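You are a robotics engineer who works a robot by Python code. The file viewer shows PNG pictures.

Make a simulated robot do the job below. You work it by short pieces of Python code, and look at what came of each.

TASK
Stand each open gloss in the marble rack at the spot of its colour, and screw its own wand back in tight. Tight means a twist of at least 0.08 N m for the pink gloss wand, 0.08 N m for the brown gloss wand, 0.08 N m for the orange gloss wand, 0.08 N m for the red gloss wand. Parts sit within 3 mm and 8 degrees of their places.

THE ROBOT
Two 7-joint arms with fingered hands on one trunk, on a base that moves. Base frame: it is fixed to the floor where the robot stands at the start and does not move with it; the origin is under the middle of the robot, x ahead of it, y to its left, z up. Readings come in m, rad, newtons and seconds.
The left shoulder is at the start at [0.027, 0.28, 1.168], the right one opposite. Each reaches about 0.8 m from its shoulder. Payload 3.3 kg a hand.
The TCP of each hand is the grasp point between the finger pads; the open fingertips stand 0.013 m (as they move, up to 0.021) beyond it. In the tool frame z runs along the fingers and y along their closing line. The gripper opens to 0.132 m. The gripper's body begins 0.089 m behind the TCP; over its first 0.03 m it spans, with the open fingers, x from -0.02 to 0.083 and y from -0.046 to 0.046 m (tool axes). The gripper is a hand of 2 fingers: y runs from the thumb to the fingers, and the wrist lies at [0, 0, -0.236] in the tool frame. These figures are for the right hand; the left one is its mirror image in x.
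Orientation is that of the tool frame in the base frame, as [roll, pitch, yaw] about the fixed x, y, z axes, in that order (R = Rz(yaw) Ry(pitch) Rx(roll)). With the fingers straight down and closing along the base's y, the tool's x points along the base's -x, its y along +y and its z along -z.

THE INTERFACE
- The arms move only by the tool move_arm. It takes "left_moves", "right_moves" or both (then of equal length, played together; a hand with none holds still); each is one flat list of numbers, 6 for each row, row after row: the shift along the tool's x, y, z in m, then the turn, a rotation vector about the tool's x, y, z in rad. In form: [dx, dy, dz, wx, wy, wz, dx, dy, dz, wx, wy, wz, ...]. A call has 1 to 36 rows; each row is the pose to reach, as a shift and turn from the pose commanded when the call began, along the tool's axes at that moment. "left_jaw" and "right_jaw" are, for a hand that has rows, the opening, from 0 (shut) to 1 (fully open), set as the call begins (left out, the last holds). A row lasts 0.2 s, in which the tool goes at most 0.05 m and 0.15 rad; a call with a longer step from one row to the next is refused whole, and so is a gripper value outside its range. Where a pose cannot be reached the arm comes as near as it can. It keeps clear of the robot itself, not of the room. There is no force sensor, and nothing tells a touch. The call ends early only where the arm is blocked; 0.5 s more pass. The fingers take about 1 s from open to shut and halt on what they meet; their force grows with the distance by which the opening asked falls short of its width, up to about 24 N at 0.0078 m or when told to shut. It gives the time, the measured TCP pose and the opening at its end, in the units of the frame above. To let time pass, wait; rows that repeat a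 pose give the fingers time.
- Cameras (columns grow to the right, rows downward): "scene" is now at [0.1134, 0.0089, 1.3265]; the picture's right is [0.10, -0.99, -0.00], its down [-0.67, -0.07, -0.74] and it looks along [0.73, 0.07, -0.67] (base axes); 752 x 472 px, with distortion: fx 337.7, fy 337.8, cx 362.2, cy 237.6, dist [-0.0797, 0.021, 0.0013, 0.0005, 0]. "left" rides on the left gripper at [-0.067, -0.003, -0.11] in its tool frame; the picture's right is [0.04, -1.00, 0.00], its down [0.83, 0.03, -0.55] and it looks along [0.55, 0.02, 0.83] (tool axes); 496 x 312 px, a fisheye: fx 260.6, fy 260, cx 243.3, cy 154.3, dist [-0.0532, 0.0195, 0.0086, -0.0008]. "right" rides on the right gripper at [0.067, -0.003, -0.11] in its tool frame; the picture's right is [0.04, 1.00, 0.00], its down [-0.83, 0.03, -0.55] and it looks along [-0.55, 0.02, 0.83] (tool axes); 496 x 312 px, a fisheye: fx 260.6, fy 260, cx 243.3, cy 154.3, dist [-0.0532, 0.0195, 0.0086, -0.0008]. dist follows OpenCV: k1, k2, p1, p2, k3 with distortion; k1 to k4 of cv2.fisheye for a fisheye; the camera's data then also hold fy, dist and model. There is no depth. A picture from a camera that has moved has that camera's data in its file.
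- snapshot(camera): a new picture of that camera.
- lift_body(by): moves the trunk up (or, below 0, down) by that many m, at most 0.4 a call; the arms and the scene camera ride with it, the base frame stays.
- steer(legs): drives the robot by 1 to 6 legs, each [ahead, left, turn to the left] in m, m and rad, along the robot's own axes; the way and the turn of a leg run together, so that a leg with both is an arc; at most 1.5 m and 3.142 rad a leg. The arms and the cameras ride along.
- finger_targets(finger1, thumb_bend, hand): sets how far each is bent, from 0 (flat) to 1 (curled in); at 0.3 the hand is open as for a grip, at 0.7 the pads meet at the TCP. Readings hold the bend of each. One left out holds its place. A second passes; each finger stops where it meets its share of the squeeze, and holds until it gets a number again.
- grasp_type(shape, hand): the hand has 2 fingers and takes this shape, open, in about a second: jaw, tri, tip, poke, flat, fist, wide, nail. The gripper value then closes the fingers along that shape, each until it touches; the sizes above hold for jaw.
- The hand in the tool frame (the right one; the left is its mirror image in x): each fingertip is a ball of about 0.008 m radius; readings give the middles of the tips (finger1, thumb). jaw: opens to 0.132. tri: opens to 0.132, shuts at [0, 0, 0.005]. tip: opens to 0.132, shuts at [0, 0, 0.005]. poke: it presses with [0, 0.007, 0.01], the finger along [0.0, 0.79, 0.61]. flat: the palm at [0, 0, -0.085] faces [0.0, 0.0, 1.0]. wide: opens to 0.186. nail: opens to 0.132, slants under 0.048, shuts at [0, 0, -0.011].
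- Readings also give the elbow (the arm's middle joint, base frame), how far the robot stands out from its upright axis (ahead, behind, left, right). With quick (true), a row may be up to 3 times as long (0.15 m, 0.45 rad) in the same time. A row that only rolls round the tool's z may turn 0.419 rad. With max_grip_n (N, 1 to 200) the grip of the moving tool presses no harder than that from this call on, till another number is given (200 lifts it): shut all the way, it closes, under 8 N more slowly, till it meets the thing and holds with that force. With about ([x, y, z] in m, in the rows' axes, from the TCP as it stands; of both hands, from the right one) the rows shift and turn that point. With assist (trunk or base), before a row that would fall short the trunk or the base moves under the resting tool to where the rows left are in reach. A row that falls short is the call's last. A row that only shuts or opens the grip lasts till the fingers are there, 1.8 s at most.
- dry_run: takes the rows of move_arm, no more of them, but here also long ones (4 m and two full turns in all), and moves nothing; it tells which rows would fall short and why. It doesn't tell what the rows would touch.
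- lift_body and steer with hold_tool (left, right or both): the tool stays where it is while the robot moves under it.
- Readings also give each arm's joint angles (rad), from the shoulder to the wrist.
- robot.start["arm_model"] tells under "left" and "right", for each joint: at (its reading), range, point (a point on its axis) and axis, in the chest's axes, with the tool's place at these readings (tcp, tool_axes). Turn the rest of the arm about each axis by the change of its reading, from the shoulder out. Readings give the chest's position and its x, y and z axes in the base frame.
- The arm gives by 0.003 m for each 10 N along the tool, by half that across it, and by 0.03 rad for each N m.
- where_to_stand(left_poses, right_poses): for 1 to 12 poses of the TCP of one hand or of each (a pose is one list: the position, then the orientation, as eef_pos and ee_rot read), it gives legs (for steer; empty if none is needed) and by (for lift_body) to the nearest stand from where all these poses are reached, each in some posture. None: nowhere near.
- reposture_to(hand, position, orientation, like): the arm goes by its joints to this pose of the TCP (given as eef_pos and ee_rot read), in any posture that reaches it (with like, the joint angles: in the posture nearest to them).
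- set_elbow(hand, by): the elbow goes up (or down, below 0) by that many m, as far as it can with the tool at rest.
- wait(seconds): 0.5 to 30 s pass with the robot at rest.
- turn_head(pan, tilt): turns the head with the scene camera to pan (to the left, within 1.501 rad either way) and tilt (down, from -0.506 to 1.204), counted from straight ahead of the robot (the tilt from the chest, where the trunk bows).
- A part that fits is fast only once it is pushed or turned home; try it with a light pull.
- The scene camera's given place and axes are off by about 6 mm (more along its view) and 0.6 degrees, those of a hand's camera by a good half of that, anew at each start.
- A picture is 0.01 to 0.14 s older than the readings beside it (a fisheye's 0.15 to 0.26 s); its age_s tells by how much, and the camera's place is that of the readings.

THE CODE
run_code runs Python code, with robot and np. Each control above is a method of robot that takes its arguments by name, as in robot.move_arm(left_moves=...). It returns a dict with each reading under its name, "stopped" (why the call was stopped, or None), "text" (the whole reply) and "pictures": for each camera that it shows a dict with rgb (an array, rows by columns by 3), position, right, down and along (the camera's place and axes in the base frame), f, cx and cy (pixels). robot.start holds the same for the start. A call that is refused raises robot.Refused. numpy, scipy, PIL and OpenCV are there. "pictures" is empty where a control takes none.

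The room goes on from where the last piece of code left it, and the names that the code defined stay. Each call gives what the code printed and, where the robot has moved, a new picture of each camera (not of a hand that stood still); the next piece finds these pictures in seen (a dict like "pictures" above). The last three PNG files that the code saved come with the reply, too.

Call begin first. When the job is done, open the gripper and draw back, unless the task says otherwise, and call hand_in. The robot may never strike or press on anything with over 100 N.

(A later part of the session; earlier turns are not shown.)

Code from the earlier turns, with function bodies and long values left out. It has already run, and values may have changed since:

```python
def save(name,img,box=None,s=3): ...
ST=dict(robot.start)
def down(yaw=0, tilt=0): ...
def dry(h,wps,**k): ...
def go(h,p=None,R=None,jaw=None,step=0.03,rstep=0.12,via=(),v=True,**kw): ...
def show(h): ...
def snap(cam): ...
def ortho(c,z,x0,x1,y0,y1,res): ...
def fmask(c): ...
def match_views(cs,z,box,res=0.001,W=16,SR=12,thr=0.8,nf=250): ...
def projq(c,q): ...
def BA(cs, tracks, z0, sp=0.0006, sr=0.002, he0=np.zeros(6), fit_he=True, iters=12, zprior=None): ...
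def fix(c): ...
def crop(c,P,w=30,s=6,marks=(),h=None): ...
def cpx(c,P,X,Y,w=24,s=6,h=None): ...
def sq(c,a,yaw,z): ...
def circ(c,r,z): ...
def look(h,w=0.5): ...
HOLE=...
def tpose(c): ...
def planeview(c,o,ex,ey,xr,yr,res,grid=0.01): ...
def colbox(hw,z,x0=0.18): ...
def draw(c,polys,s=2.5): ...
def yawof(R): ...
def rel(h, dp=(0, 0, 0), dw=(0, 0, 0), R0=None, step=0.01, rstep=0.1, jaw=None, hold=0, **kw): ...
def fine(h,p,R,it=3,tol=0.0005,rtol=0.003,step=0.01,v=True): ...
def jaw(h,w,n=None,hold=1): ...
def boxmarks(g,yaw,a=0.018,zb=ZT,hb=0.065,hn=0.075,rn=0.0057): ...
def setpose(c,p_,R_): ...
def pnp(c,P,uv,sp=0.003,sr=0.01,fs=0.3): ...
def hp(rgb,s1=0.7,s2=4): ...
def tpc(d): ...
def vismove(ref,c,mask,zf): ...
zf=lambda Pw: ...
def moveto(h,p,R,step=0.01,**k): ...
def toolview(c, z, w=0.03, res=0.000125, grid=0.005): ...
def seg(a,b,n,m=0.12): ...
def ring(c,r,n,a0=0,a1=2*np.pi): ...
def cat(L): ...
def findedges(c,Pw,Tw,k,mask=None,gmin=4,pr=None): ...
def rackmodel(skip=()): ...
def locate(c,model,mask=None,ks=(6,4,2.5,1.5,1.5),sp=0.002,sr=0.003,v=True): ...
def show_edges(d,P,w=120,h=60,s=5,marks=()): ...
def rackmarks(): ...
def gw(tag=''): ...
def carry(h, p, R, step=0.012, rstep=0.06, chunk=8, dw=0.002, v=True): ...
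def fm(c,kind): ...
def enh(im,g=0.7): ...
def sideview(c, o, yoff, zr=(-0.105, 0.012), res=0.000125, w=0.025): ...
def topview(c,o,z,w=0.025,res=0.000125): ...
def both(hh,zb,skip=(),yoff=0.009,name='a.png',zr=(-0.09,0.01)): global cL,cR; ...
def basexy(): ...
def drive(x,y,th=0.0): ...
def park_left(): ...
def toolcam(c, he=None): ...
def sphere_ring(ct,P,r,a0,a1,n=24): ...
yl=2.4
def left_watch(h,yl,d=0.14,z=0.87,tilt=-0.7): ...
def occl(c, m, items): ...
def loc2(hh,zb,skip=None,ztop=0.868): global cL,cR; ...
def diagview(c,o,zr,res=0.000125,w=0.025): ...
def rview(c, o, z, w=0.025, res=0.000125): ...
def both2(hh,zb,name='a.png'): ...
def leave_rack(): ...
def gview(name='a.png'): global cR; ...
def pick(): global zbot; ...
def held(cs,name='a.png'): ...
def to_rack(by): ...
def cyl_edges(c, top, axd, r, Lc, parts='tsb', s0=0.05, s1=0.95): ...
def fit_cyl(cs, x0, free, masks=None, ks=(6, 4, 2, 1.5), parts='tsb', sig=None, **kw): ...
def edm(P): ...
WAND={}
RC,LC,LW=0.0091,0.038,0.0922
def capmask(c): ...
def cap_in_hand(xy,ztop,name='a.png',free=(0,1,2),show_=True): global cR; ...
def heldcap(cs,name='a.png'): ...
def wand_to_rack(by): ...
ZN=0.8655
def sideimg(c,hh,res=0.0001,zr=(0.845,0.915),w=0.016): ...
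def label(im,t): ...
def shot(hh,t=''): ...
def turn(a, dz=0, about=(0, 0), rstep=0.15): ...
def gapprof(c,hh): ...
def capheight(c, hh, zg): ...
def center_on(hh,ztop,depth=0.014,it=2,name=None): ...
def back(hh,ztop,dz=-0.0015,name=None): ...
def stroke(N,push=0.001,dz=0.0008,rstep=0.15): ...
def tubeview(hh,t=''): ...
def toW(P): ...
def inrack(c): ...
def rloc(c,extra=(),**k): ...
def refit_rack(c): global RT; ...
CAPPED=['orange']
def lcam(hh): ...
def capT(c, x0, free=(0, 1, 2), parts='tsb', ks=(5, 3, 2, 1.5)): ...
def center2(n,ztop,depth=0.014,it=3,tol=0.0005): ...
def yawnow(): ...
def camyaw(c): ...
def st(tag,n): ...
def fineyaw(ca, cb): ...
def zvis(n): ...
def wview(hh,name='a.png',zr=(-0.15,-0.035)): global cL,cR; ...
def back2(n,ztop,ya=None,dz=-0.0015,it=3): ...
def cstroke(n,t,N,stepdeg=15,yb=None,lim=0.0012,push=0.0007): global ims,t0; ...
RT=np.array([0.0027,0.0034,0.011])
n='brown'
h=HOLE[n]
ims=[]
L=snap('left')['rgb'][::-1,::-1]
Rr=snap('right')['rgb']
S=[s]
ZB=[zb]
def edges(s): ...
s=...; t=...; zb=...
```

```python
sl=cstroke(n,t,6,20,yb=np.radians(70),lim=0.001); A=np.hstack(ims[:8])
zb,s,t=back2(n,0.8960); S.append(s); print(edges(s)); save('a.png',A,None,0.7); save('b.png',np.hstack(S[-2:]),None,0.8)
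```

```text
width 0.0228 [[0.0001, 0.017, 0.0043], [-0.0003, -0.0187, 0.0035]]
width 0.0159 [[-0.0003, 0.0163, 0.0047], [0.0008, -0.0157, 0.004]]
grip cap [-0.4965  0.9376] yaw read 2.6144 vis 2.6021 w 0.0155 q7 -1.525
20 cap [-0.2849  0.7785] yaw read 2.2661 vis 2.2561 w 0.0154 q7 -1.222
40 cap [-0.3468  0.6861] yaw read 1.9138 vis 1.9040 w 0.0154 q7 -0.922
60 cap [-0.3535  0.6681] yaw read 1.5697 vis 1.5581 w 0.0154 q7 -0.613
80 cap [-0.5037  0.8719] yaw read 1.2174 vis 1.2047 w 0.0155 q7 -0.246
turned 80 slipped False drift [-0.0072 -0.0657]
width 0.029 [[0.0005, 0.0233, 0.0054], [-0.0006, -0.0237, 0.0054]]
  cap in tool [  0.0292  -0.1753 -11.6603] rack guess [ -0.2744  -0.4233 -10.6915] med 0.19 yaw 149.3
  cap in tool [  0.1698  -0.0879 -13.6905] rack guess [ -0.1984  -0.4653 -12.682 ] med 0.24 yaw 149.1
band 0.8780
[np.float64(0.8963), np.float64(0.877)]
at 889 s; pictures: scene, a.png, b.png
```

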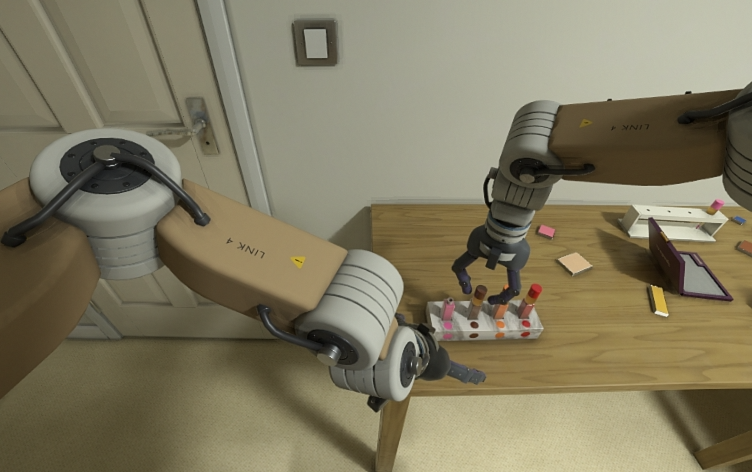

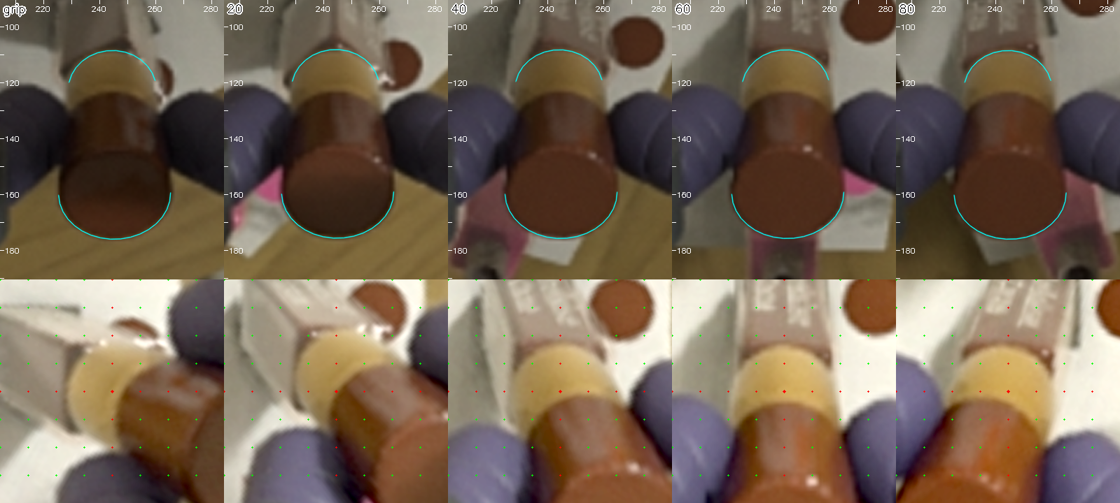

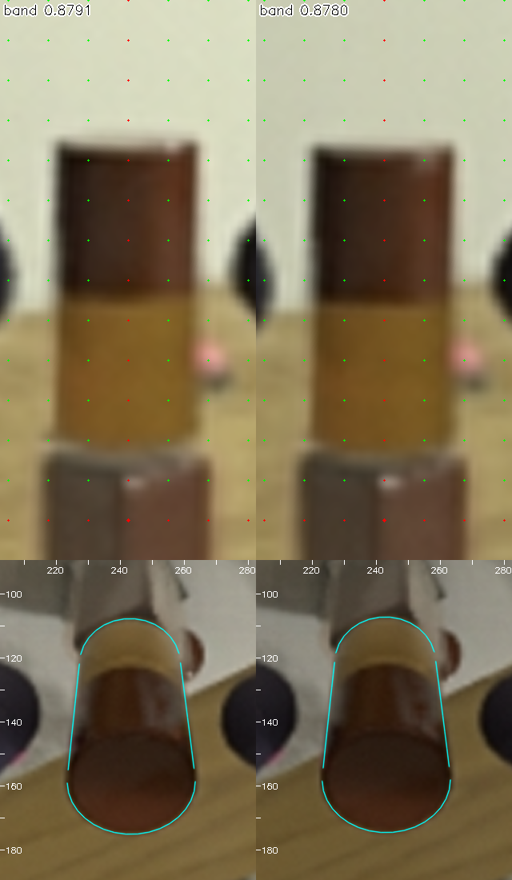

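```python
sl=cstroke(n,t,12,5,yb=np.radians(60),lim=0.0009,push=0.0003); save('a.png',np.hstack(ims[-8:]),None,0.7)
```

```text
width 0.0225 [[-0.0001, 0.0181, 0.0041], [-0.0007, -0.0194, 0.0052]]
width 0.0158 [[0.0002, 0.0147, 0.0051], [-0.0007, -0.0154, 0.0033]]
grip cap [-0.2264  1.0455] yaw read 2.6149 vis 2.6036 w 0.0154 q7 -1.518
5 cap [-0.2166  1.0605] yaw read 2.5304 vis 2.5179 w 0.0152 q7 -1.443
10 cap [-0.0549  1.0653] yaw read 2.4438 vis 2.4320 w 0.0151 q7 -1.374
15 cap [-0.1076  1.0036] yaw read 2.3626 vis 2.3533 w 0.0156 q7 -1.3
20 cap [-0.318   0.7071] yaw read 2.2750 vis 2.2657 w 0.0157 q7 -1.225
25 cap [-0.2824  0.6898] yaw read 2.1874 vis 2.1768 w 0.0157 q7 -1.15
30 cap [-0.2656  0.6727] yaw read 2.0996 vis 2.0895 w 0.0157 q7 -1.063
35 cap [-0.427   0.6734] yaw read 2.0127 vis 2.0016 w 0.0157 q7 -0.991
40 cap [-0.2377  0.7486] yaw read 1.9250 vis 1.9151 w 0.0157 q7 -0.916
45 cap [-0.2789  0.6851] yaw read 1.8376 vis 1.8272 w 0.0156 q7 -0.84
50 cap [-0.2587  0.7745] yaw read 1.7531 vis 1.7430 w 0.0156 q7 -0.77
55 cap [-0.2203  0.8119] yaw read 1.6609 vis 1.6490 w 0.0156 q7 -0.682
60 cap [-0.9405  0.8586] yaw read 1.5764 vis 1.5644 w 0.0159 q7 -0.611
65 cap [-2.3324  0.5523] yaw read 1.4907 vis 1.4791 w 0.0159 q7 -0.541
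turned 65 slipped True drift [-2.1061 -0.4932]
at 906 s; pictures: scene, right, a.png
```

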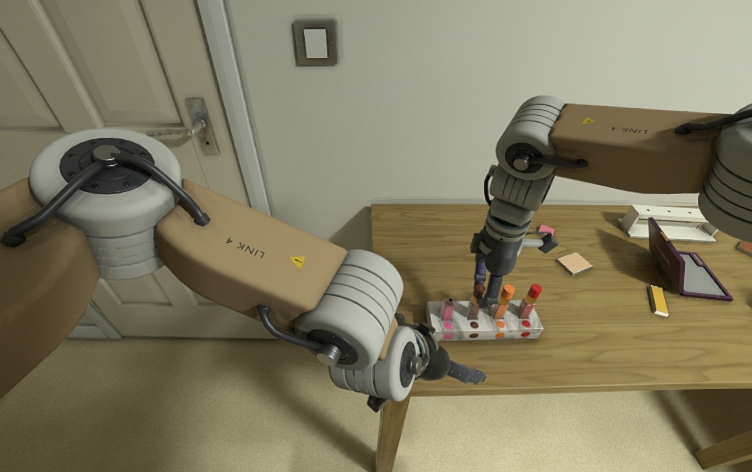

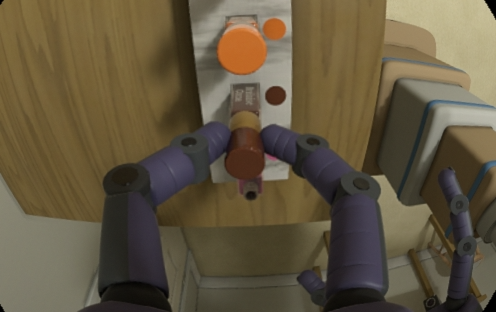

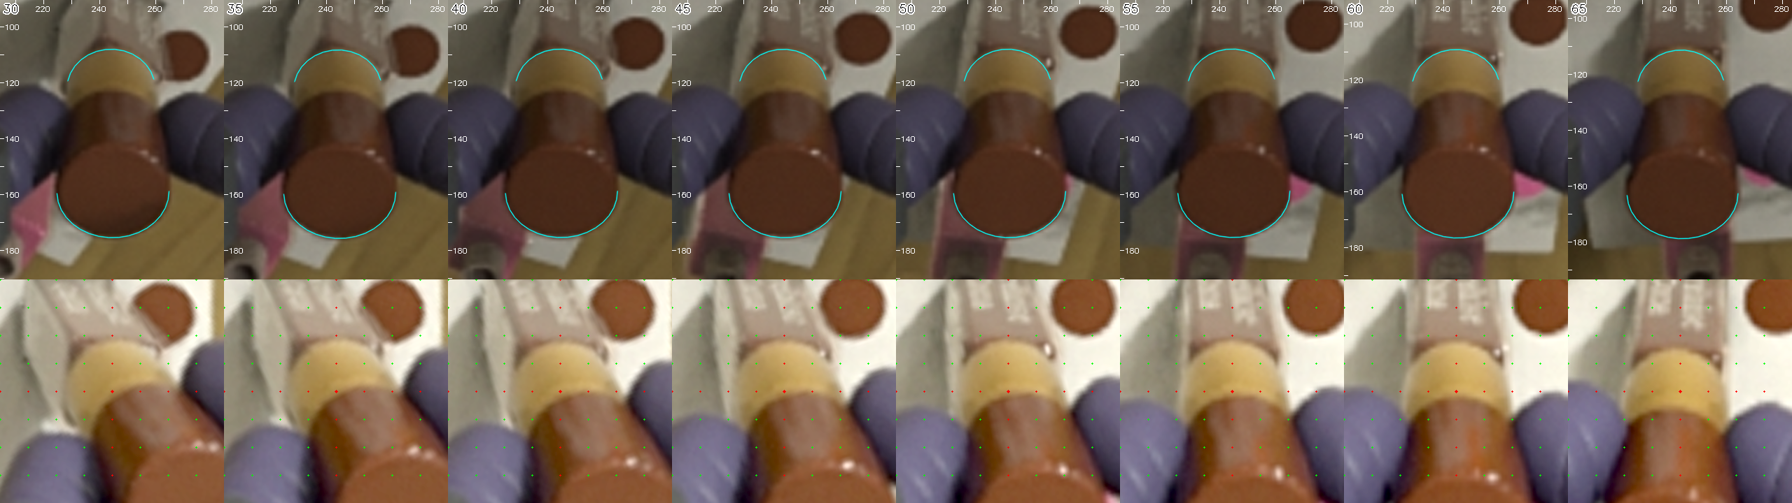

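```python
zb,s,t=back2(n,0.8957,ya=np.radians(140),dz=-0.0005,it=1); S.append(s); print(edges(s))
cl=lcam(h); print(refit_rack(fix(snap('right'))),refit_rack(fix(snap('left'))),RT)
for k in ('brown','orange','red'): print(k,edges(sideimg(cl,HOLE[k])))
save('a.png',np.hstack([sideimg(cl,HOLE[k],zr=(0.81,0.91),w=0.02) for k in ('brown','orange','red')]),None,1)
```

```text
width 0.0291 [[-0.0001, 0.023, 0.005], [-0.0005, -0.0232, 0.0053]]
  cap in tool [  0.1164  -0.0959 -13.9791] rack guess [ -0.8831  -0.3978 -12.572 ] med 0.23 yaw 139.2
band 0.8776
[np.float64(0.8957), np.float64(0.8767)]
(array([ 0.0046,  0.004 , -0.0073]), np.float64(0.002769322232267668)) (array([-0.0002,  0.0056,  0.0153]), np.float64(0.001799311331097675)) [0.0027 0.0034 0.011 ]
brown [np.float64(0.8956), np.float64(0.8766)]
orange [np.float64(0.8962), np.float64(0.8788)]
red [np.float64(0.8954), np.float64(0.8766)]
at 909 s; pictures: scene, right, a.png
```

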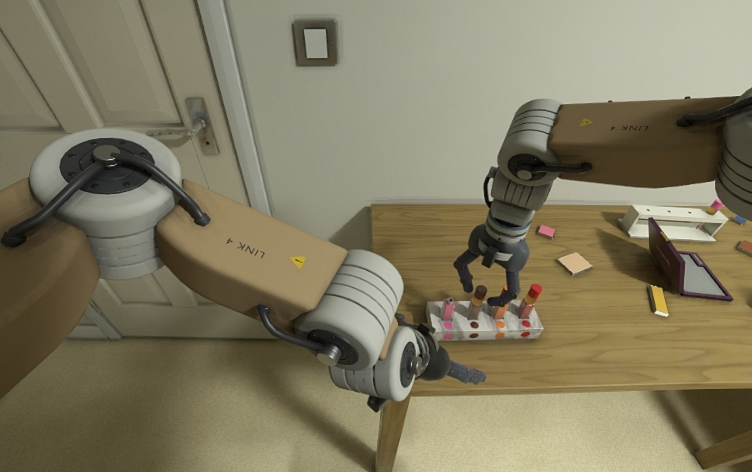

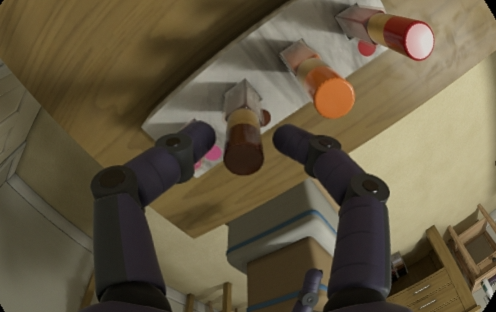

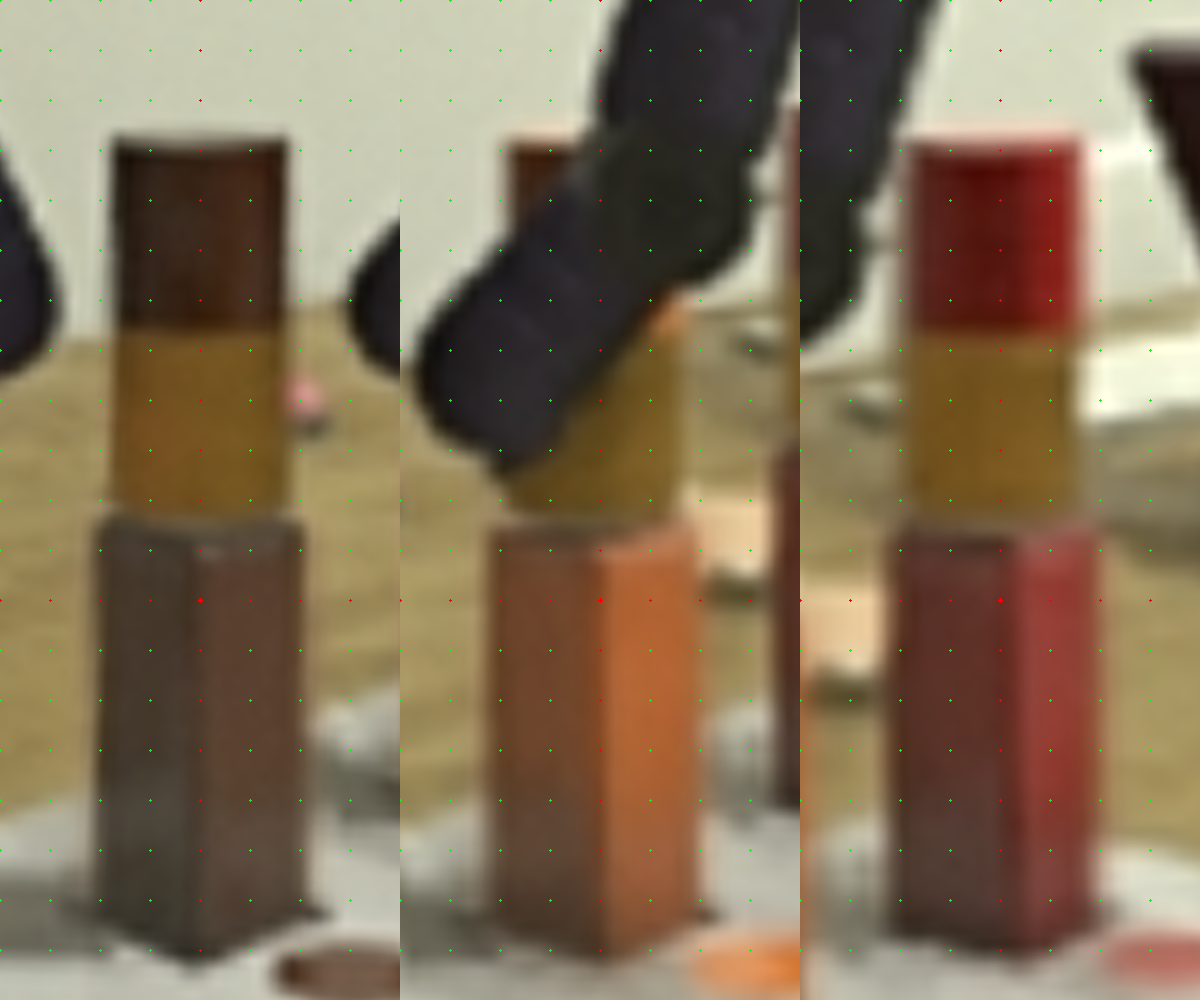

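```python
CAPPED.append('brown')
rel('right',[0,0,0.05],step=0.01); go('right',None,down(np.pi/2),v=False)
print(refit_rack(fix(look('right'))))
leave_rack(); drive(0.125,0.05); drive(0.27,0.0,0.45)
n='pink'; w=WAND[n]
print(dry('right',[w[0],w[1],0.872],down(np.pi/2)))
```

```text
(array([0.0032, 0.0046, 0.0132]), np.float64(0.0003733862133161736))
base [0.1172, 0.0524, -0.004] [0.51, 0.296, 0.517, 0.421] w 0.0283
base [0.28, 0.032, 0.441] [0.511, 0.312, 0.518, 0.423] w 0.0283
Traceback (most recent call last):
  File "code140", line 6, in <module>
    print(dry('right',[w[0],w[1],0.872],down(np.pi/2)))
          ~~~^^^^^^^^^^^^^^^^^^^^^^^^^^^^^^^^^^^^^^^^^
TypeError: dry() takes 2 positional arguments but 3 were given
at 924 s; pictures: scene, right, left
```

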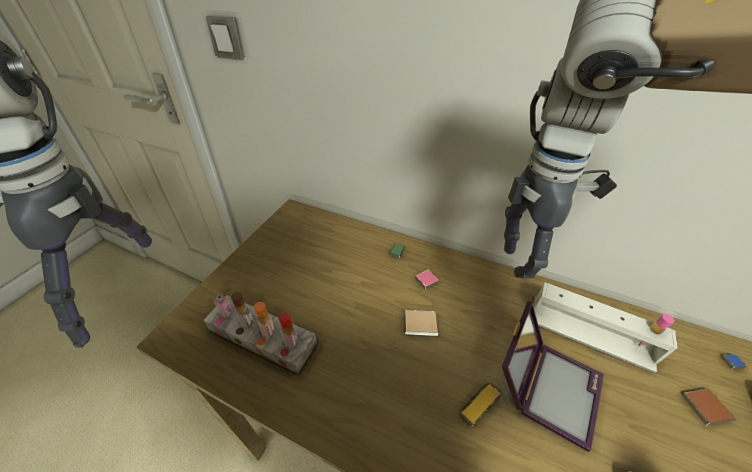

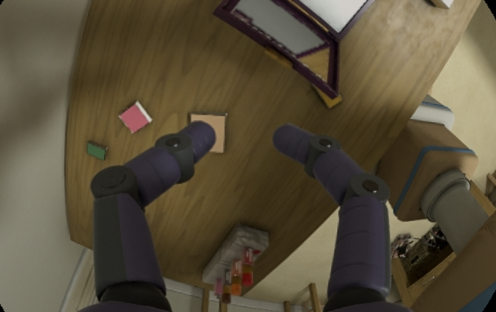

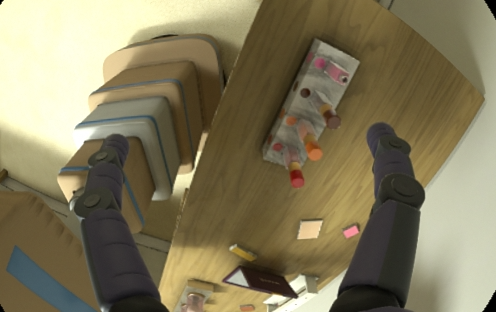

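```python
print(dry('right',[([w[0],w[1],0.95],down(np.pi/2)),([w[0],w[1],0.872],down(np.pi/2))]))
```

```text
every row is in reach
right fingertips at the last pose, as now bent (base frame): [[0.858, -0.262, 0.865], [0.904, -0.262, 0.867]]
at 924 s; pictures: scene
```

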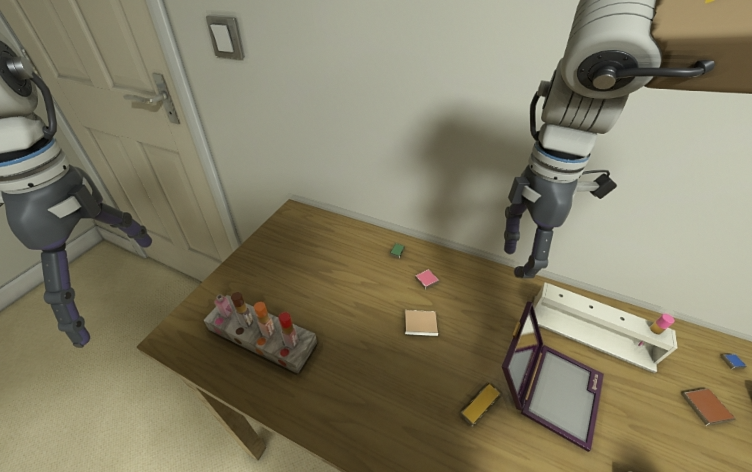

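```python
go('right',[w[0],w[1],0.95],down(np.pi/2),jaw=0.036/0.132)
x,pt,Rt,db=cap_in_hand(w,w[2])
```

```text
right p [ 0.8808 -0.2629  0.9496] z [-0.0006 -0.003  -1.    ] yaw 1.567 w 0.0344 q [2.126, 0.885, -2.438, 1.23, -1.26, 0.45, -0.848] t 927.6
cap [ 0.8818 -0.2636  0.8881] med 0.15 top in tool mm [ 1.2966 -2.5356 59.9084] axis at balls [ 1.4397 -2.46  ] yaw 89.9
at 928 s; pictures: scene, right, a.png
```

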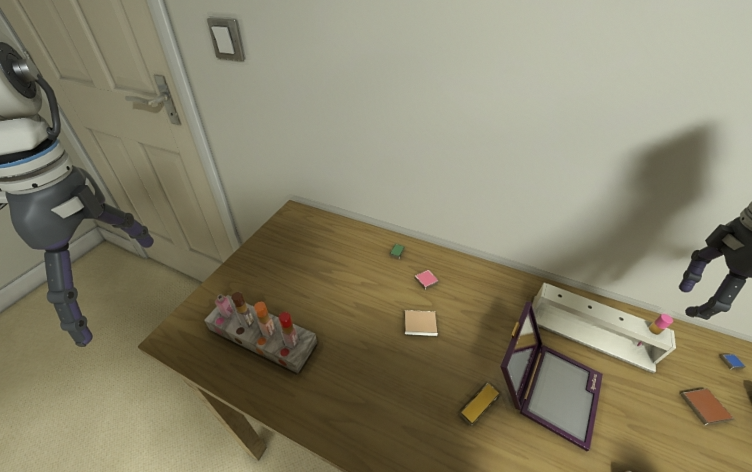

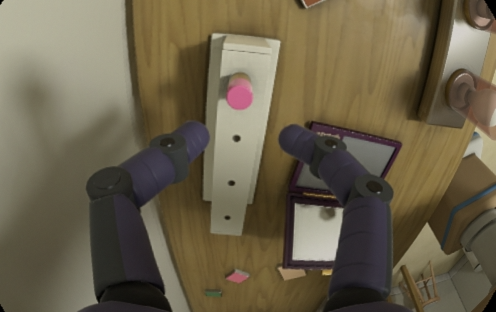

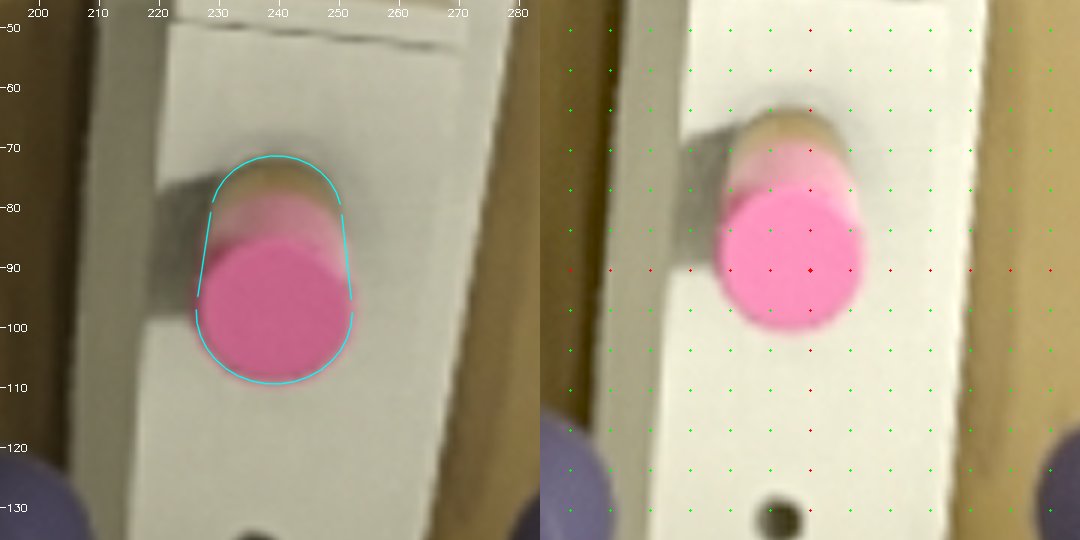

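```python
moveto('right',[x[0],x[1],0.905],down(np.pi/2))
x,pt,Rt,db=cap_in_hand(w,w[2],show_=False)
rel('right',Rt@np.array([db[0]*0.7,db[1]*0.7,0])+[0,0,w[2]-0.014-pt[2]],R0=Rt,step=.005)
for i in range(4):
    x,pt,Rt,db=cap_in_hand(w,w[2])
    if np.hypot(*db[:2])<0.0006 or i==3: break
    rel('right',Rt@np.array([db[0]*0.7,db[1]*0.7,0]),R0=Rt,step=.002)
print(pt)
```

```text
cap [ 0.8816 -0.2642  0.8877] med 0.22 top in tool mm [-0.5673  0.9133 18.6636] axis at balls [-0.5433  0.9351] yaw 89.9
cap [ 0.8822 -0.2632  0.8862] med 0.19 top in tool mm [  0.6405   0.341  -13.62  ] axis at balls [0.6342 0.3352] yaw 89.8
cap [ 0.8823 -0.2633  0.8863] med 0.19 top in tool mm [  0.7228   0.3299 -13.6763] axis at balls [0.7165 0.3249] yaw 89.8
cap [ 0.8825 -0.2631  0.8871] med 0.24 top in tool mm [ -0.5823  -0.4466 -14.2129] axis at balls [-0.5906 -0.4386] yaw 89.9
cap [ 0.8825 -0.2631  0.8871] med 0.26 top in tool mm [ -0.3825  -0.1586 -14.1137] axis at balls [-0.3908 -0.1524] yaw 89.9
[ 0.8823 -0.2635  0.873 ]
at 936 s; pictures: scene, right, a.png
```

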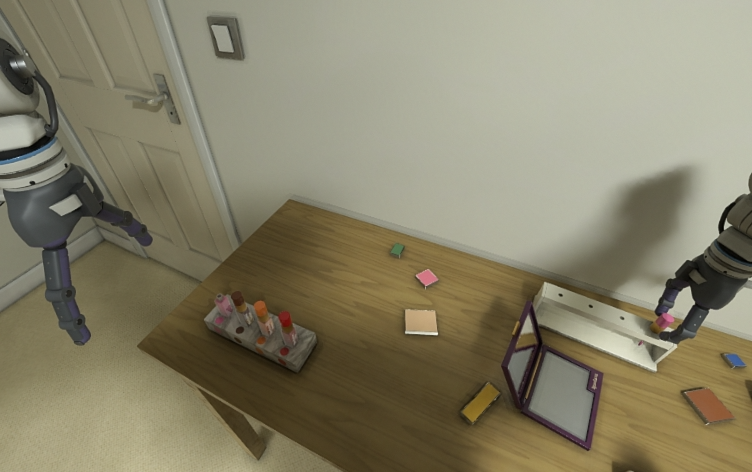

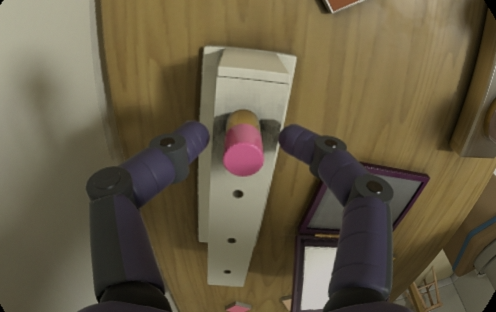

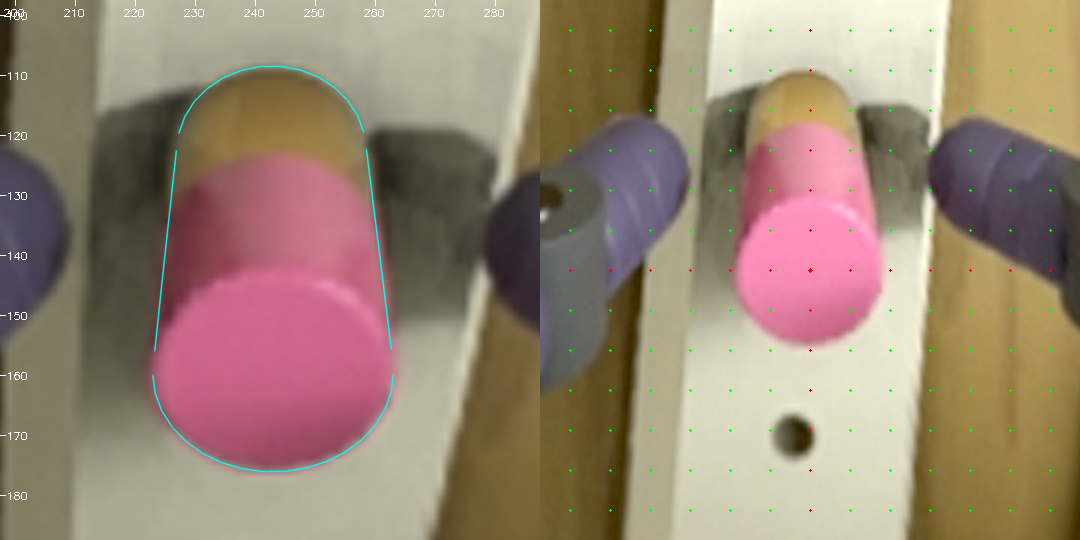

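```python
ztc=(Rt.T@(x[:3]-pt))[2]; print(ztc)
jaw('right',0.024); jaw('right',0,6); E=[fix(look('right'))]
rel('right',[0,0,0.006],step=0.002); E.append(fix(look('right'))); print(ST['right_gripper_width'])
heldcap(E)
```

```text
-0.014113697446426203
width 0.0233 [[-0.0001, 0.0185, 0.0058], [-0.0012, -0.0198, 0.0042]]
width 0.0163 [[0.0, 0.0155, 0.0047], [0.0008, -0.0153, 0.0047]]
0.0148
at 939 s; pictures: scene, right, a.png
```

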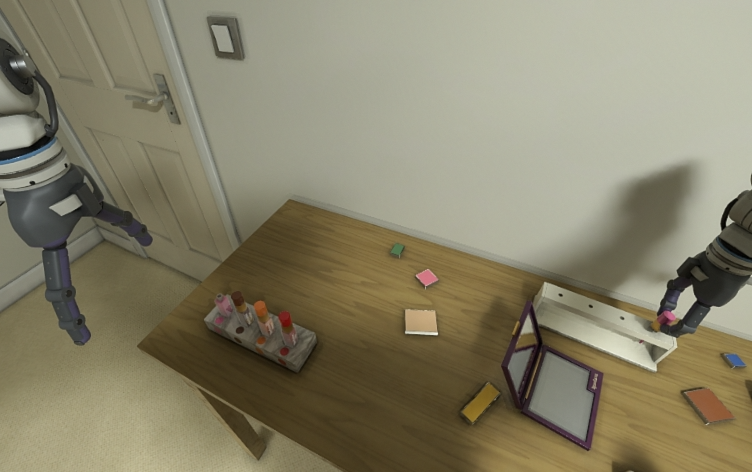

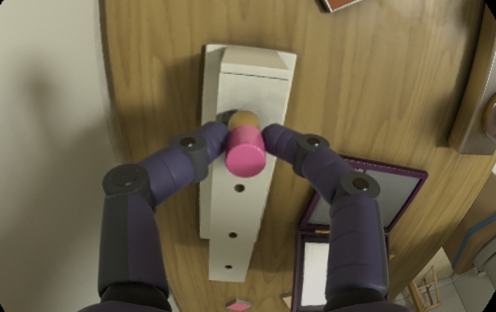

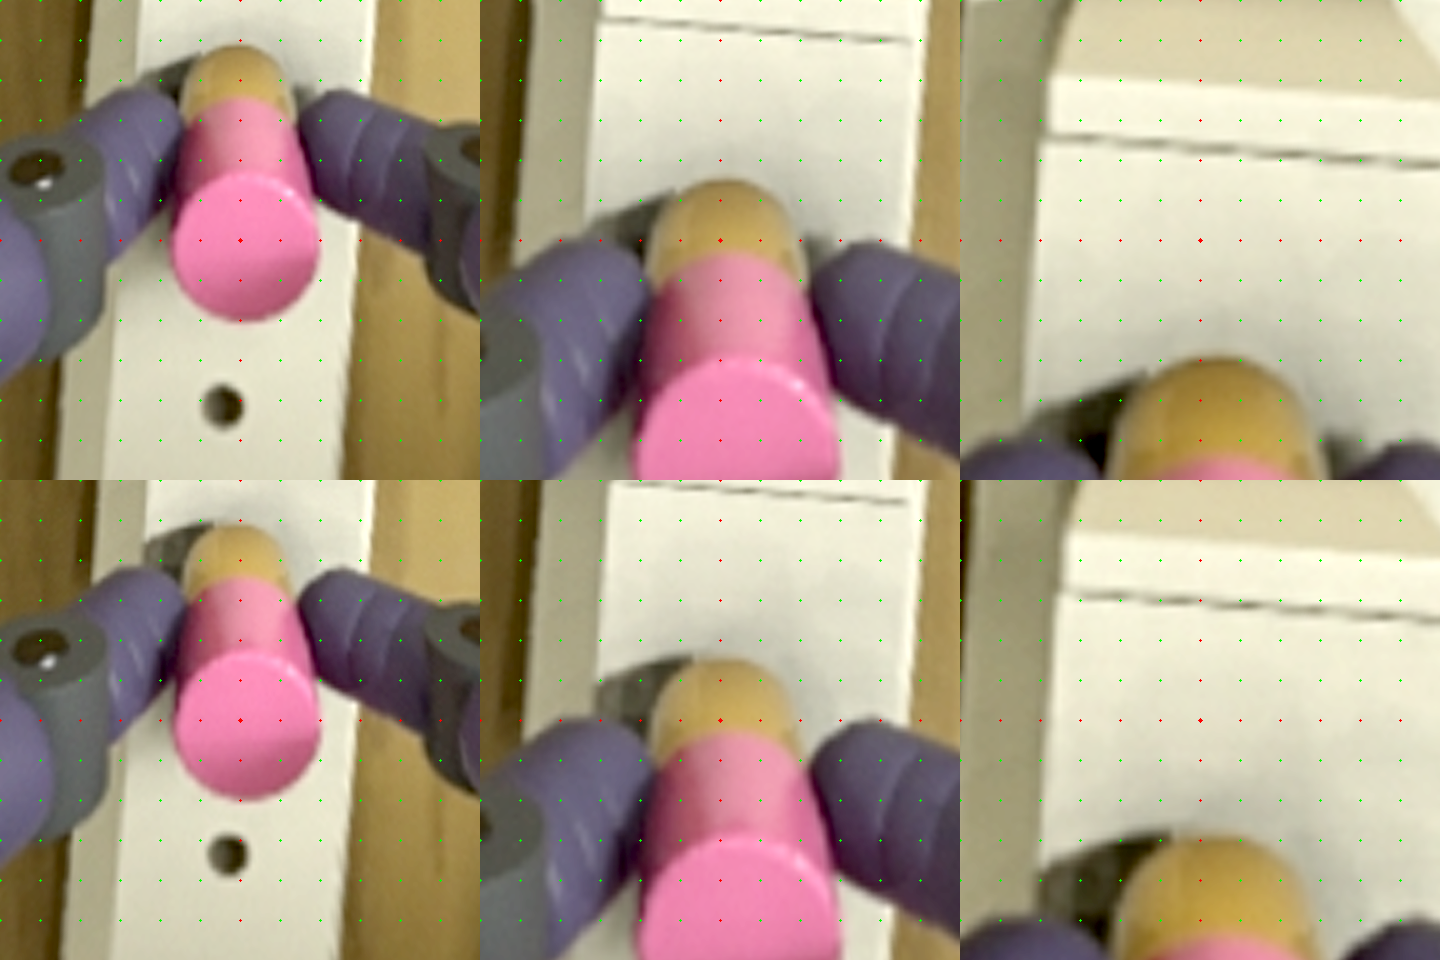

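```python
rel('right',[0,0,0.07],step=0.004); E=[fix(look('right'))]; show('right')
heldcap(E)
```

```text
right p [ 0.8834 -0.2651  0.9459] z [ 0.0006 -0.001  -1.    ] yaw 1.569 w 0.0147 q [2.063, 0.902, -2.306, 1.166, -1.354, 0.398, -0.92] t 943.9
at 944 s; pictures: scene, right, a.png
```

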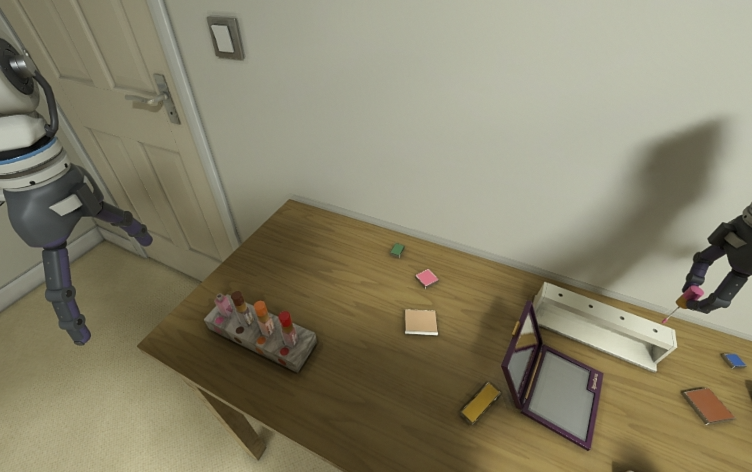

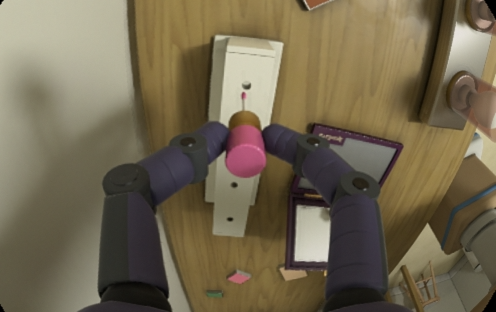

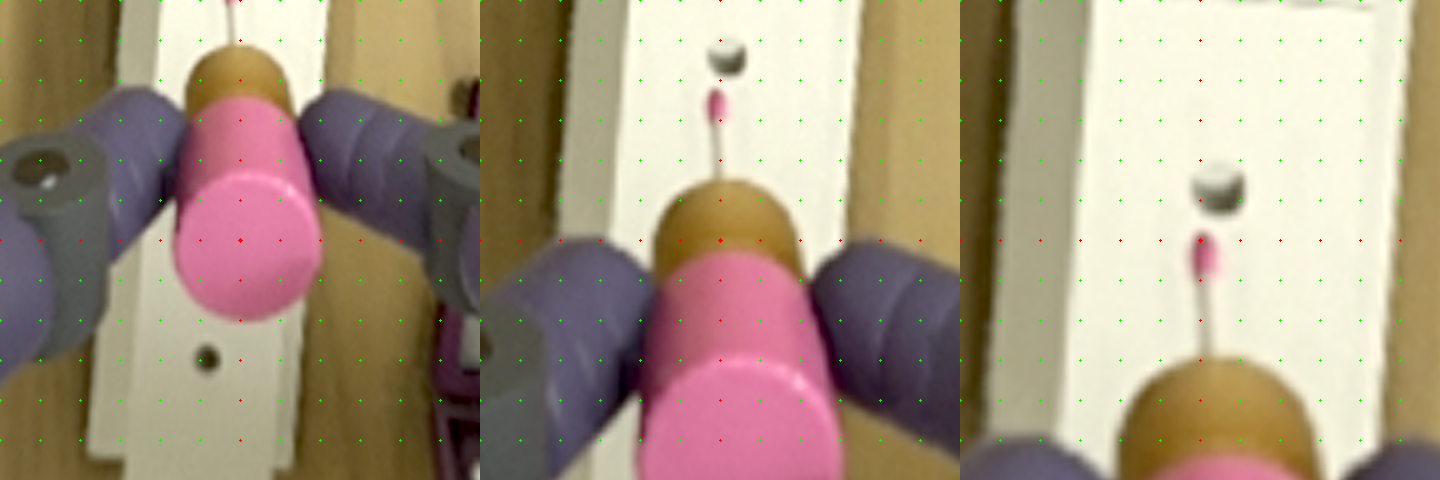

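```python
E=wand_to_rack(0.68); heldcap(E); print(ST['right_gripper_width']); show('right'); show('left')
```

```text
right p [0.7875 0.0502 1.0162] z [ 0.0064  0.0019 -1.    ] yaw 2.016 w 0.0146 q [2.128, 0.213, -2.138, 1.323, -1.271, 0.604, -0.517] t 954.9
base [0.1588, 0.198, 0.006] [0.524, 0.312, 0.518, 0.392] w 0.0147
base [0.125, 0.6879, -0.01] [0.525, 0.311, 0.515, 0.395] w 0.0147
0.0147
right p [0.592  0.4787 1.0167] z [ 0.0046 -0.     -1.    ] yaw 1.562 w 0.0147 q [2.128, 0.216, -2.136, 1.326, -1.271, 0.602, -0.515] t 961.0
left p [0.4876 0.9841 1.0602] z [-0.0006  0.     -1.    ] yaw 1.563 w 0.1319 q [2.449, 0.675, -2.164, 1.969, -1.319, 0.583, -0.401] t 961.0
at 961 s; pictures: scene, right, left, a.png
```

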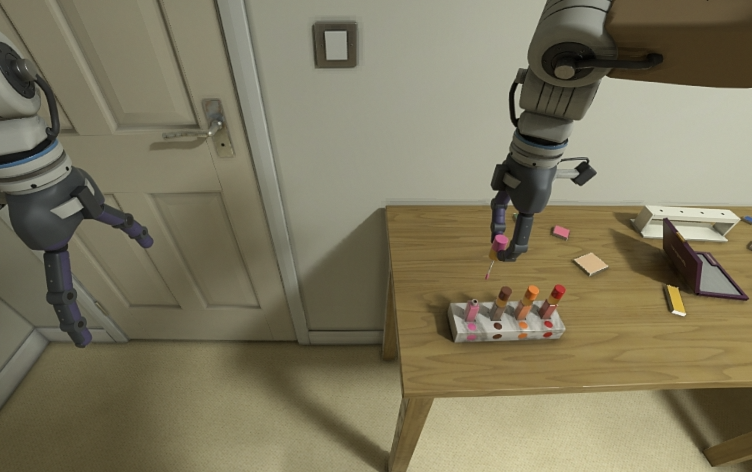

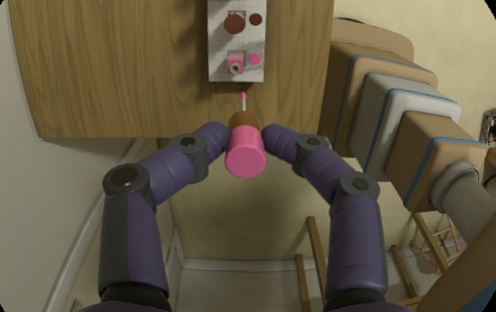

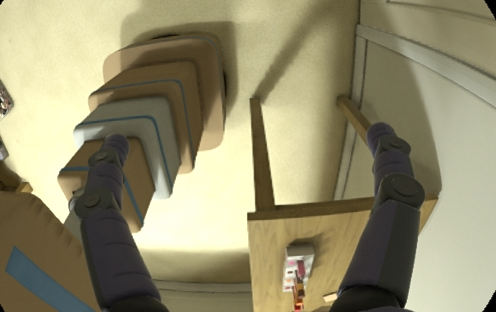

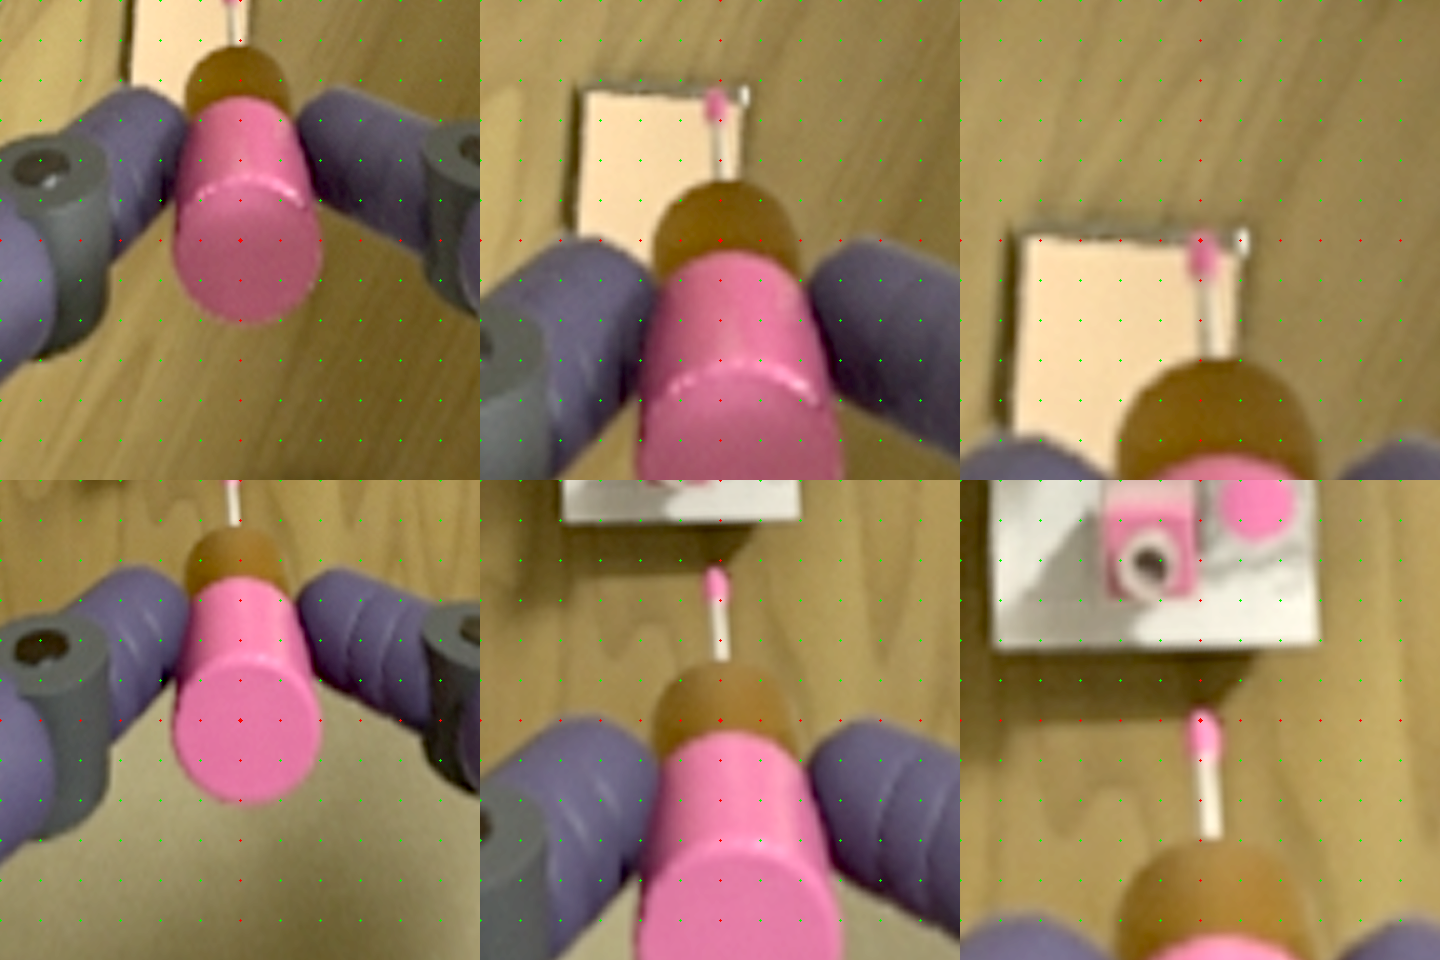

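```python
RT=np.array([0.0028,0.004,0.012])
h=HOLE[n]; hw=toW(h); ztip=ztc+LW
carry('right',[hw[0],hw[1],ZN+0.035+ztip],down(np.pi/2))
print(refit_rack(fix(look('right'))))
left_watch(hw,yl,z=0.885)
moveto('right',[hw[0],hw[1],ZN+0.009+ztip],down(np.pi/2),step=0.005)
pt,Rt=wview(h)
```

```text
right p [0.6018 0.4805 0.9784] z [ 0.0006 -0.001  -1.    ] yaw 1.573 w 0.0147 q [2.037, 0.195, -2.159, 1.283, -1.216, 0.552, -0.524] t 962.1
(array([0.0009, 0.0039, 0.0134]), np.float64(0.001947658131836616))
left p [0.5002 0.5757 0.8861] z [ 0.4759 -0.4353 -0.7642] yaw 2.401 w 0.1319 q [1.686, -0.236, -2.042, 1.744, -0.796, -0.648, 1.138] t 967.5
e [-0.6954 -0.7186  0.    ] | tcp-hole [  2.0862   0.7879 136.9617] cap top z 0.9661 tip above neck 8.4 z axis [ 0.0021  0.0016 -1.    ] yaw 89.4 0.0147
at 971 s; pictures: scene, right, left, a.png
```

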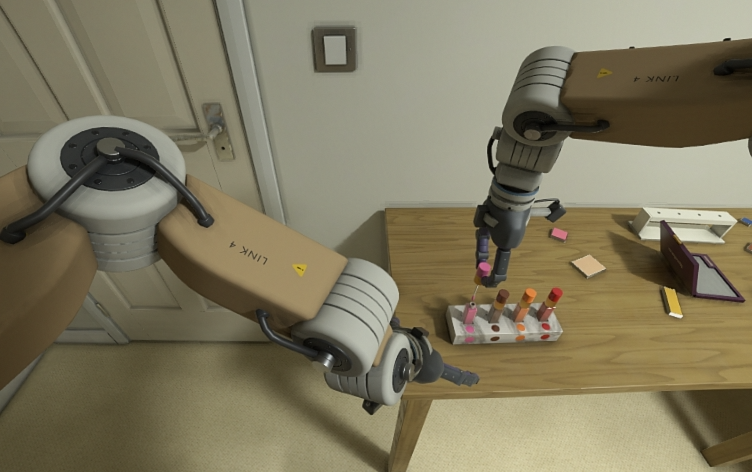

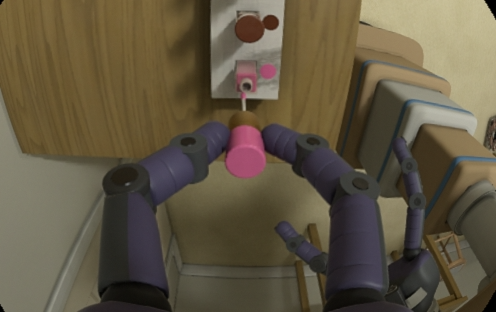

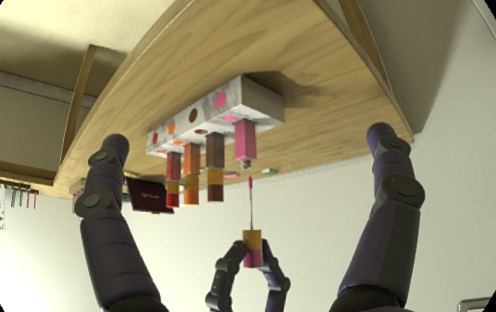

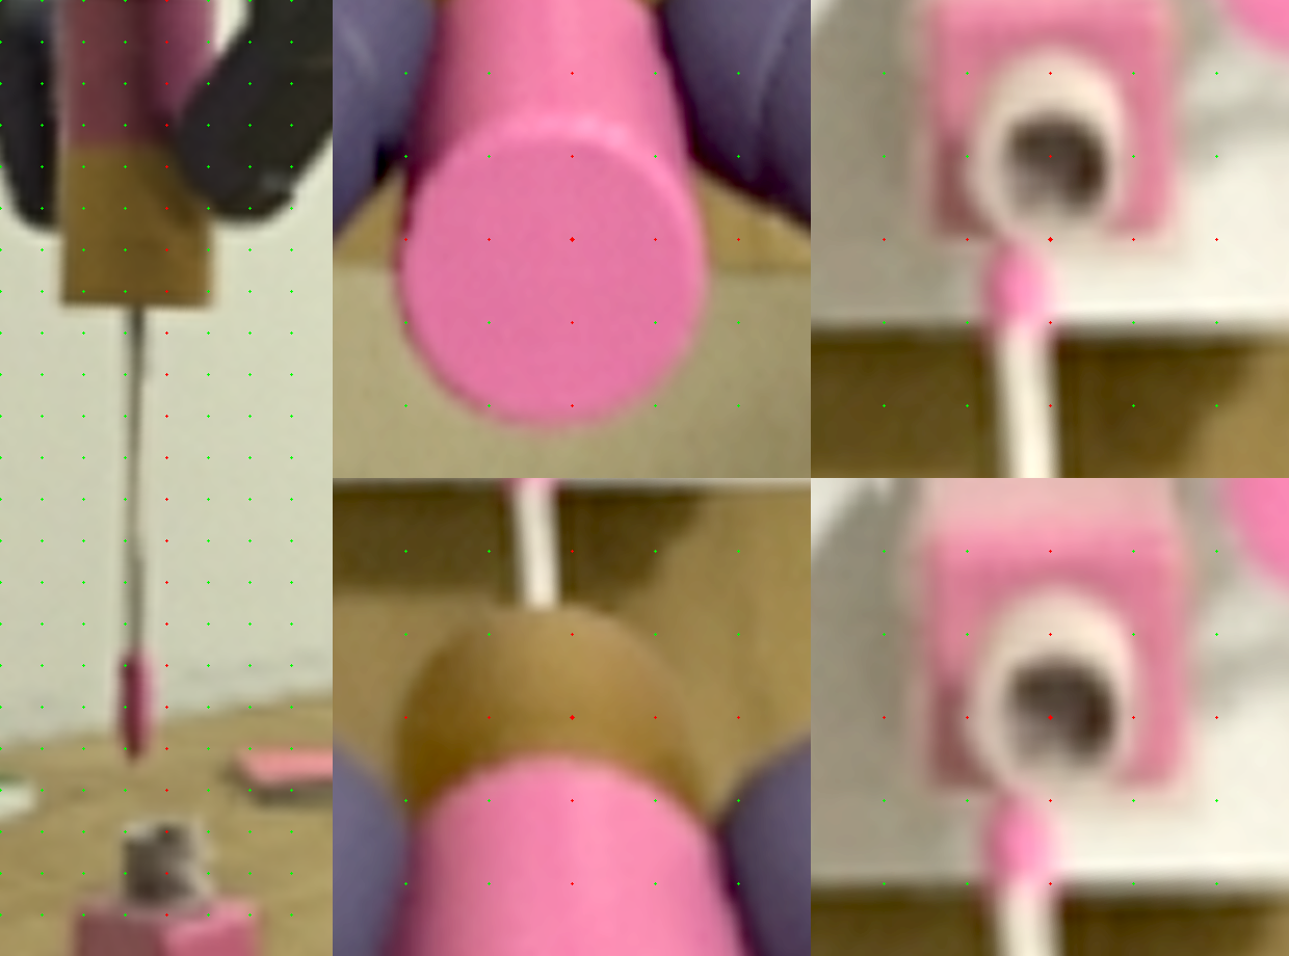

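```python
rel('right',[-0.0021,-0.0027,-0.003],step=0.002); pt,Rt=wview(h)
```

```text
e [-0.6955 -0.7185  0.    ] | tcp-hole [ -0.6434  -2.0434 134.1452] cap top z 0.9633 tip above neck 5.6 z axis [ 0.0018 -0.0002 -1.    ] yaw 89.4 0.0147
at 972 s; pictures: scene, right, a.png
```

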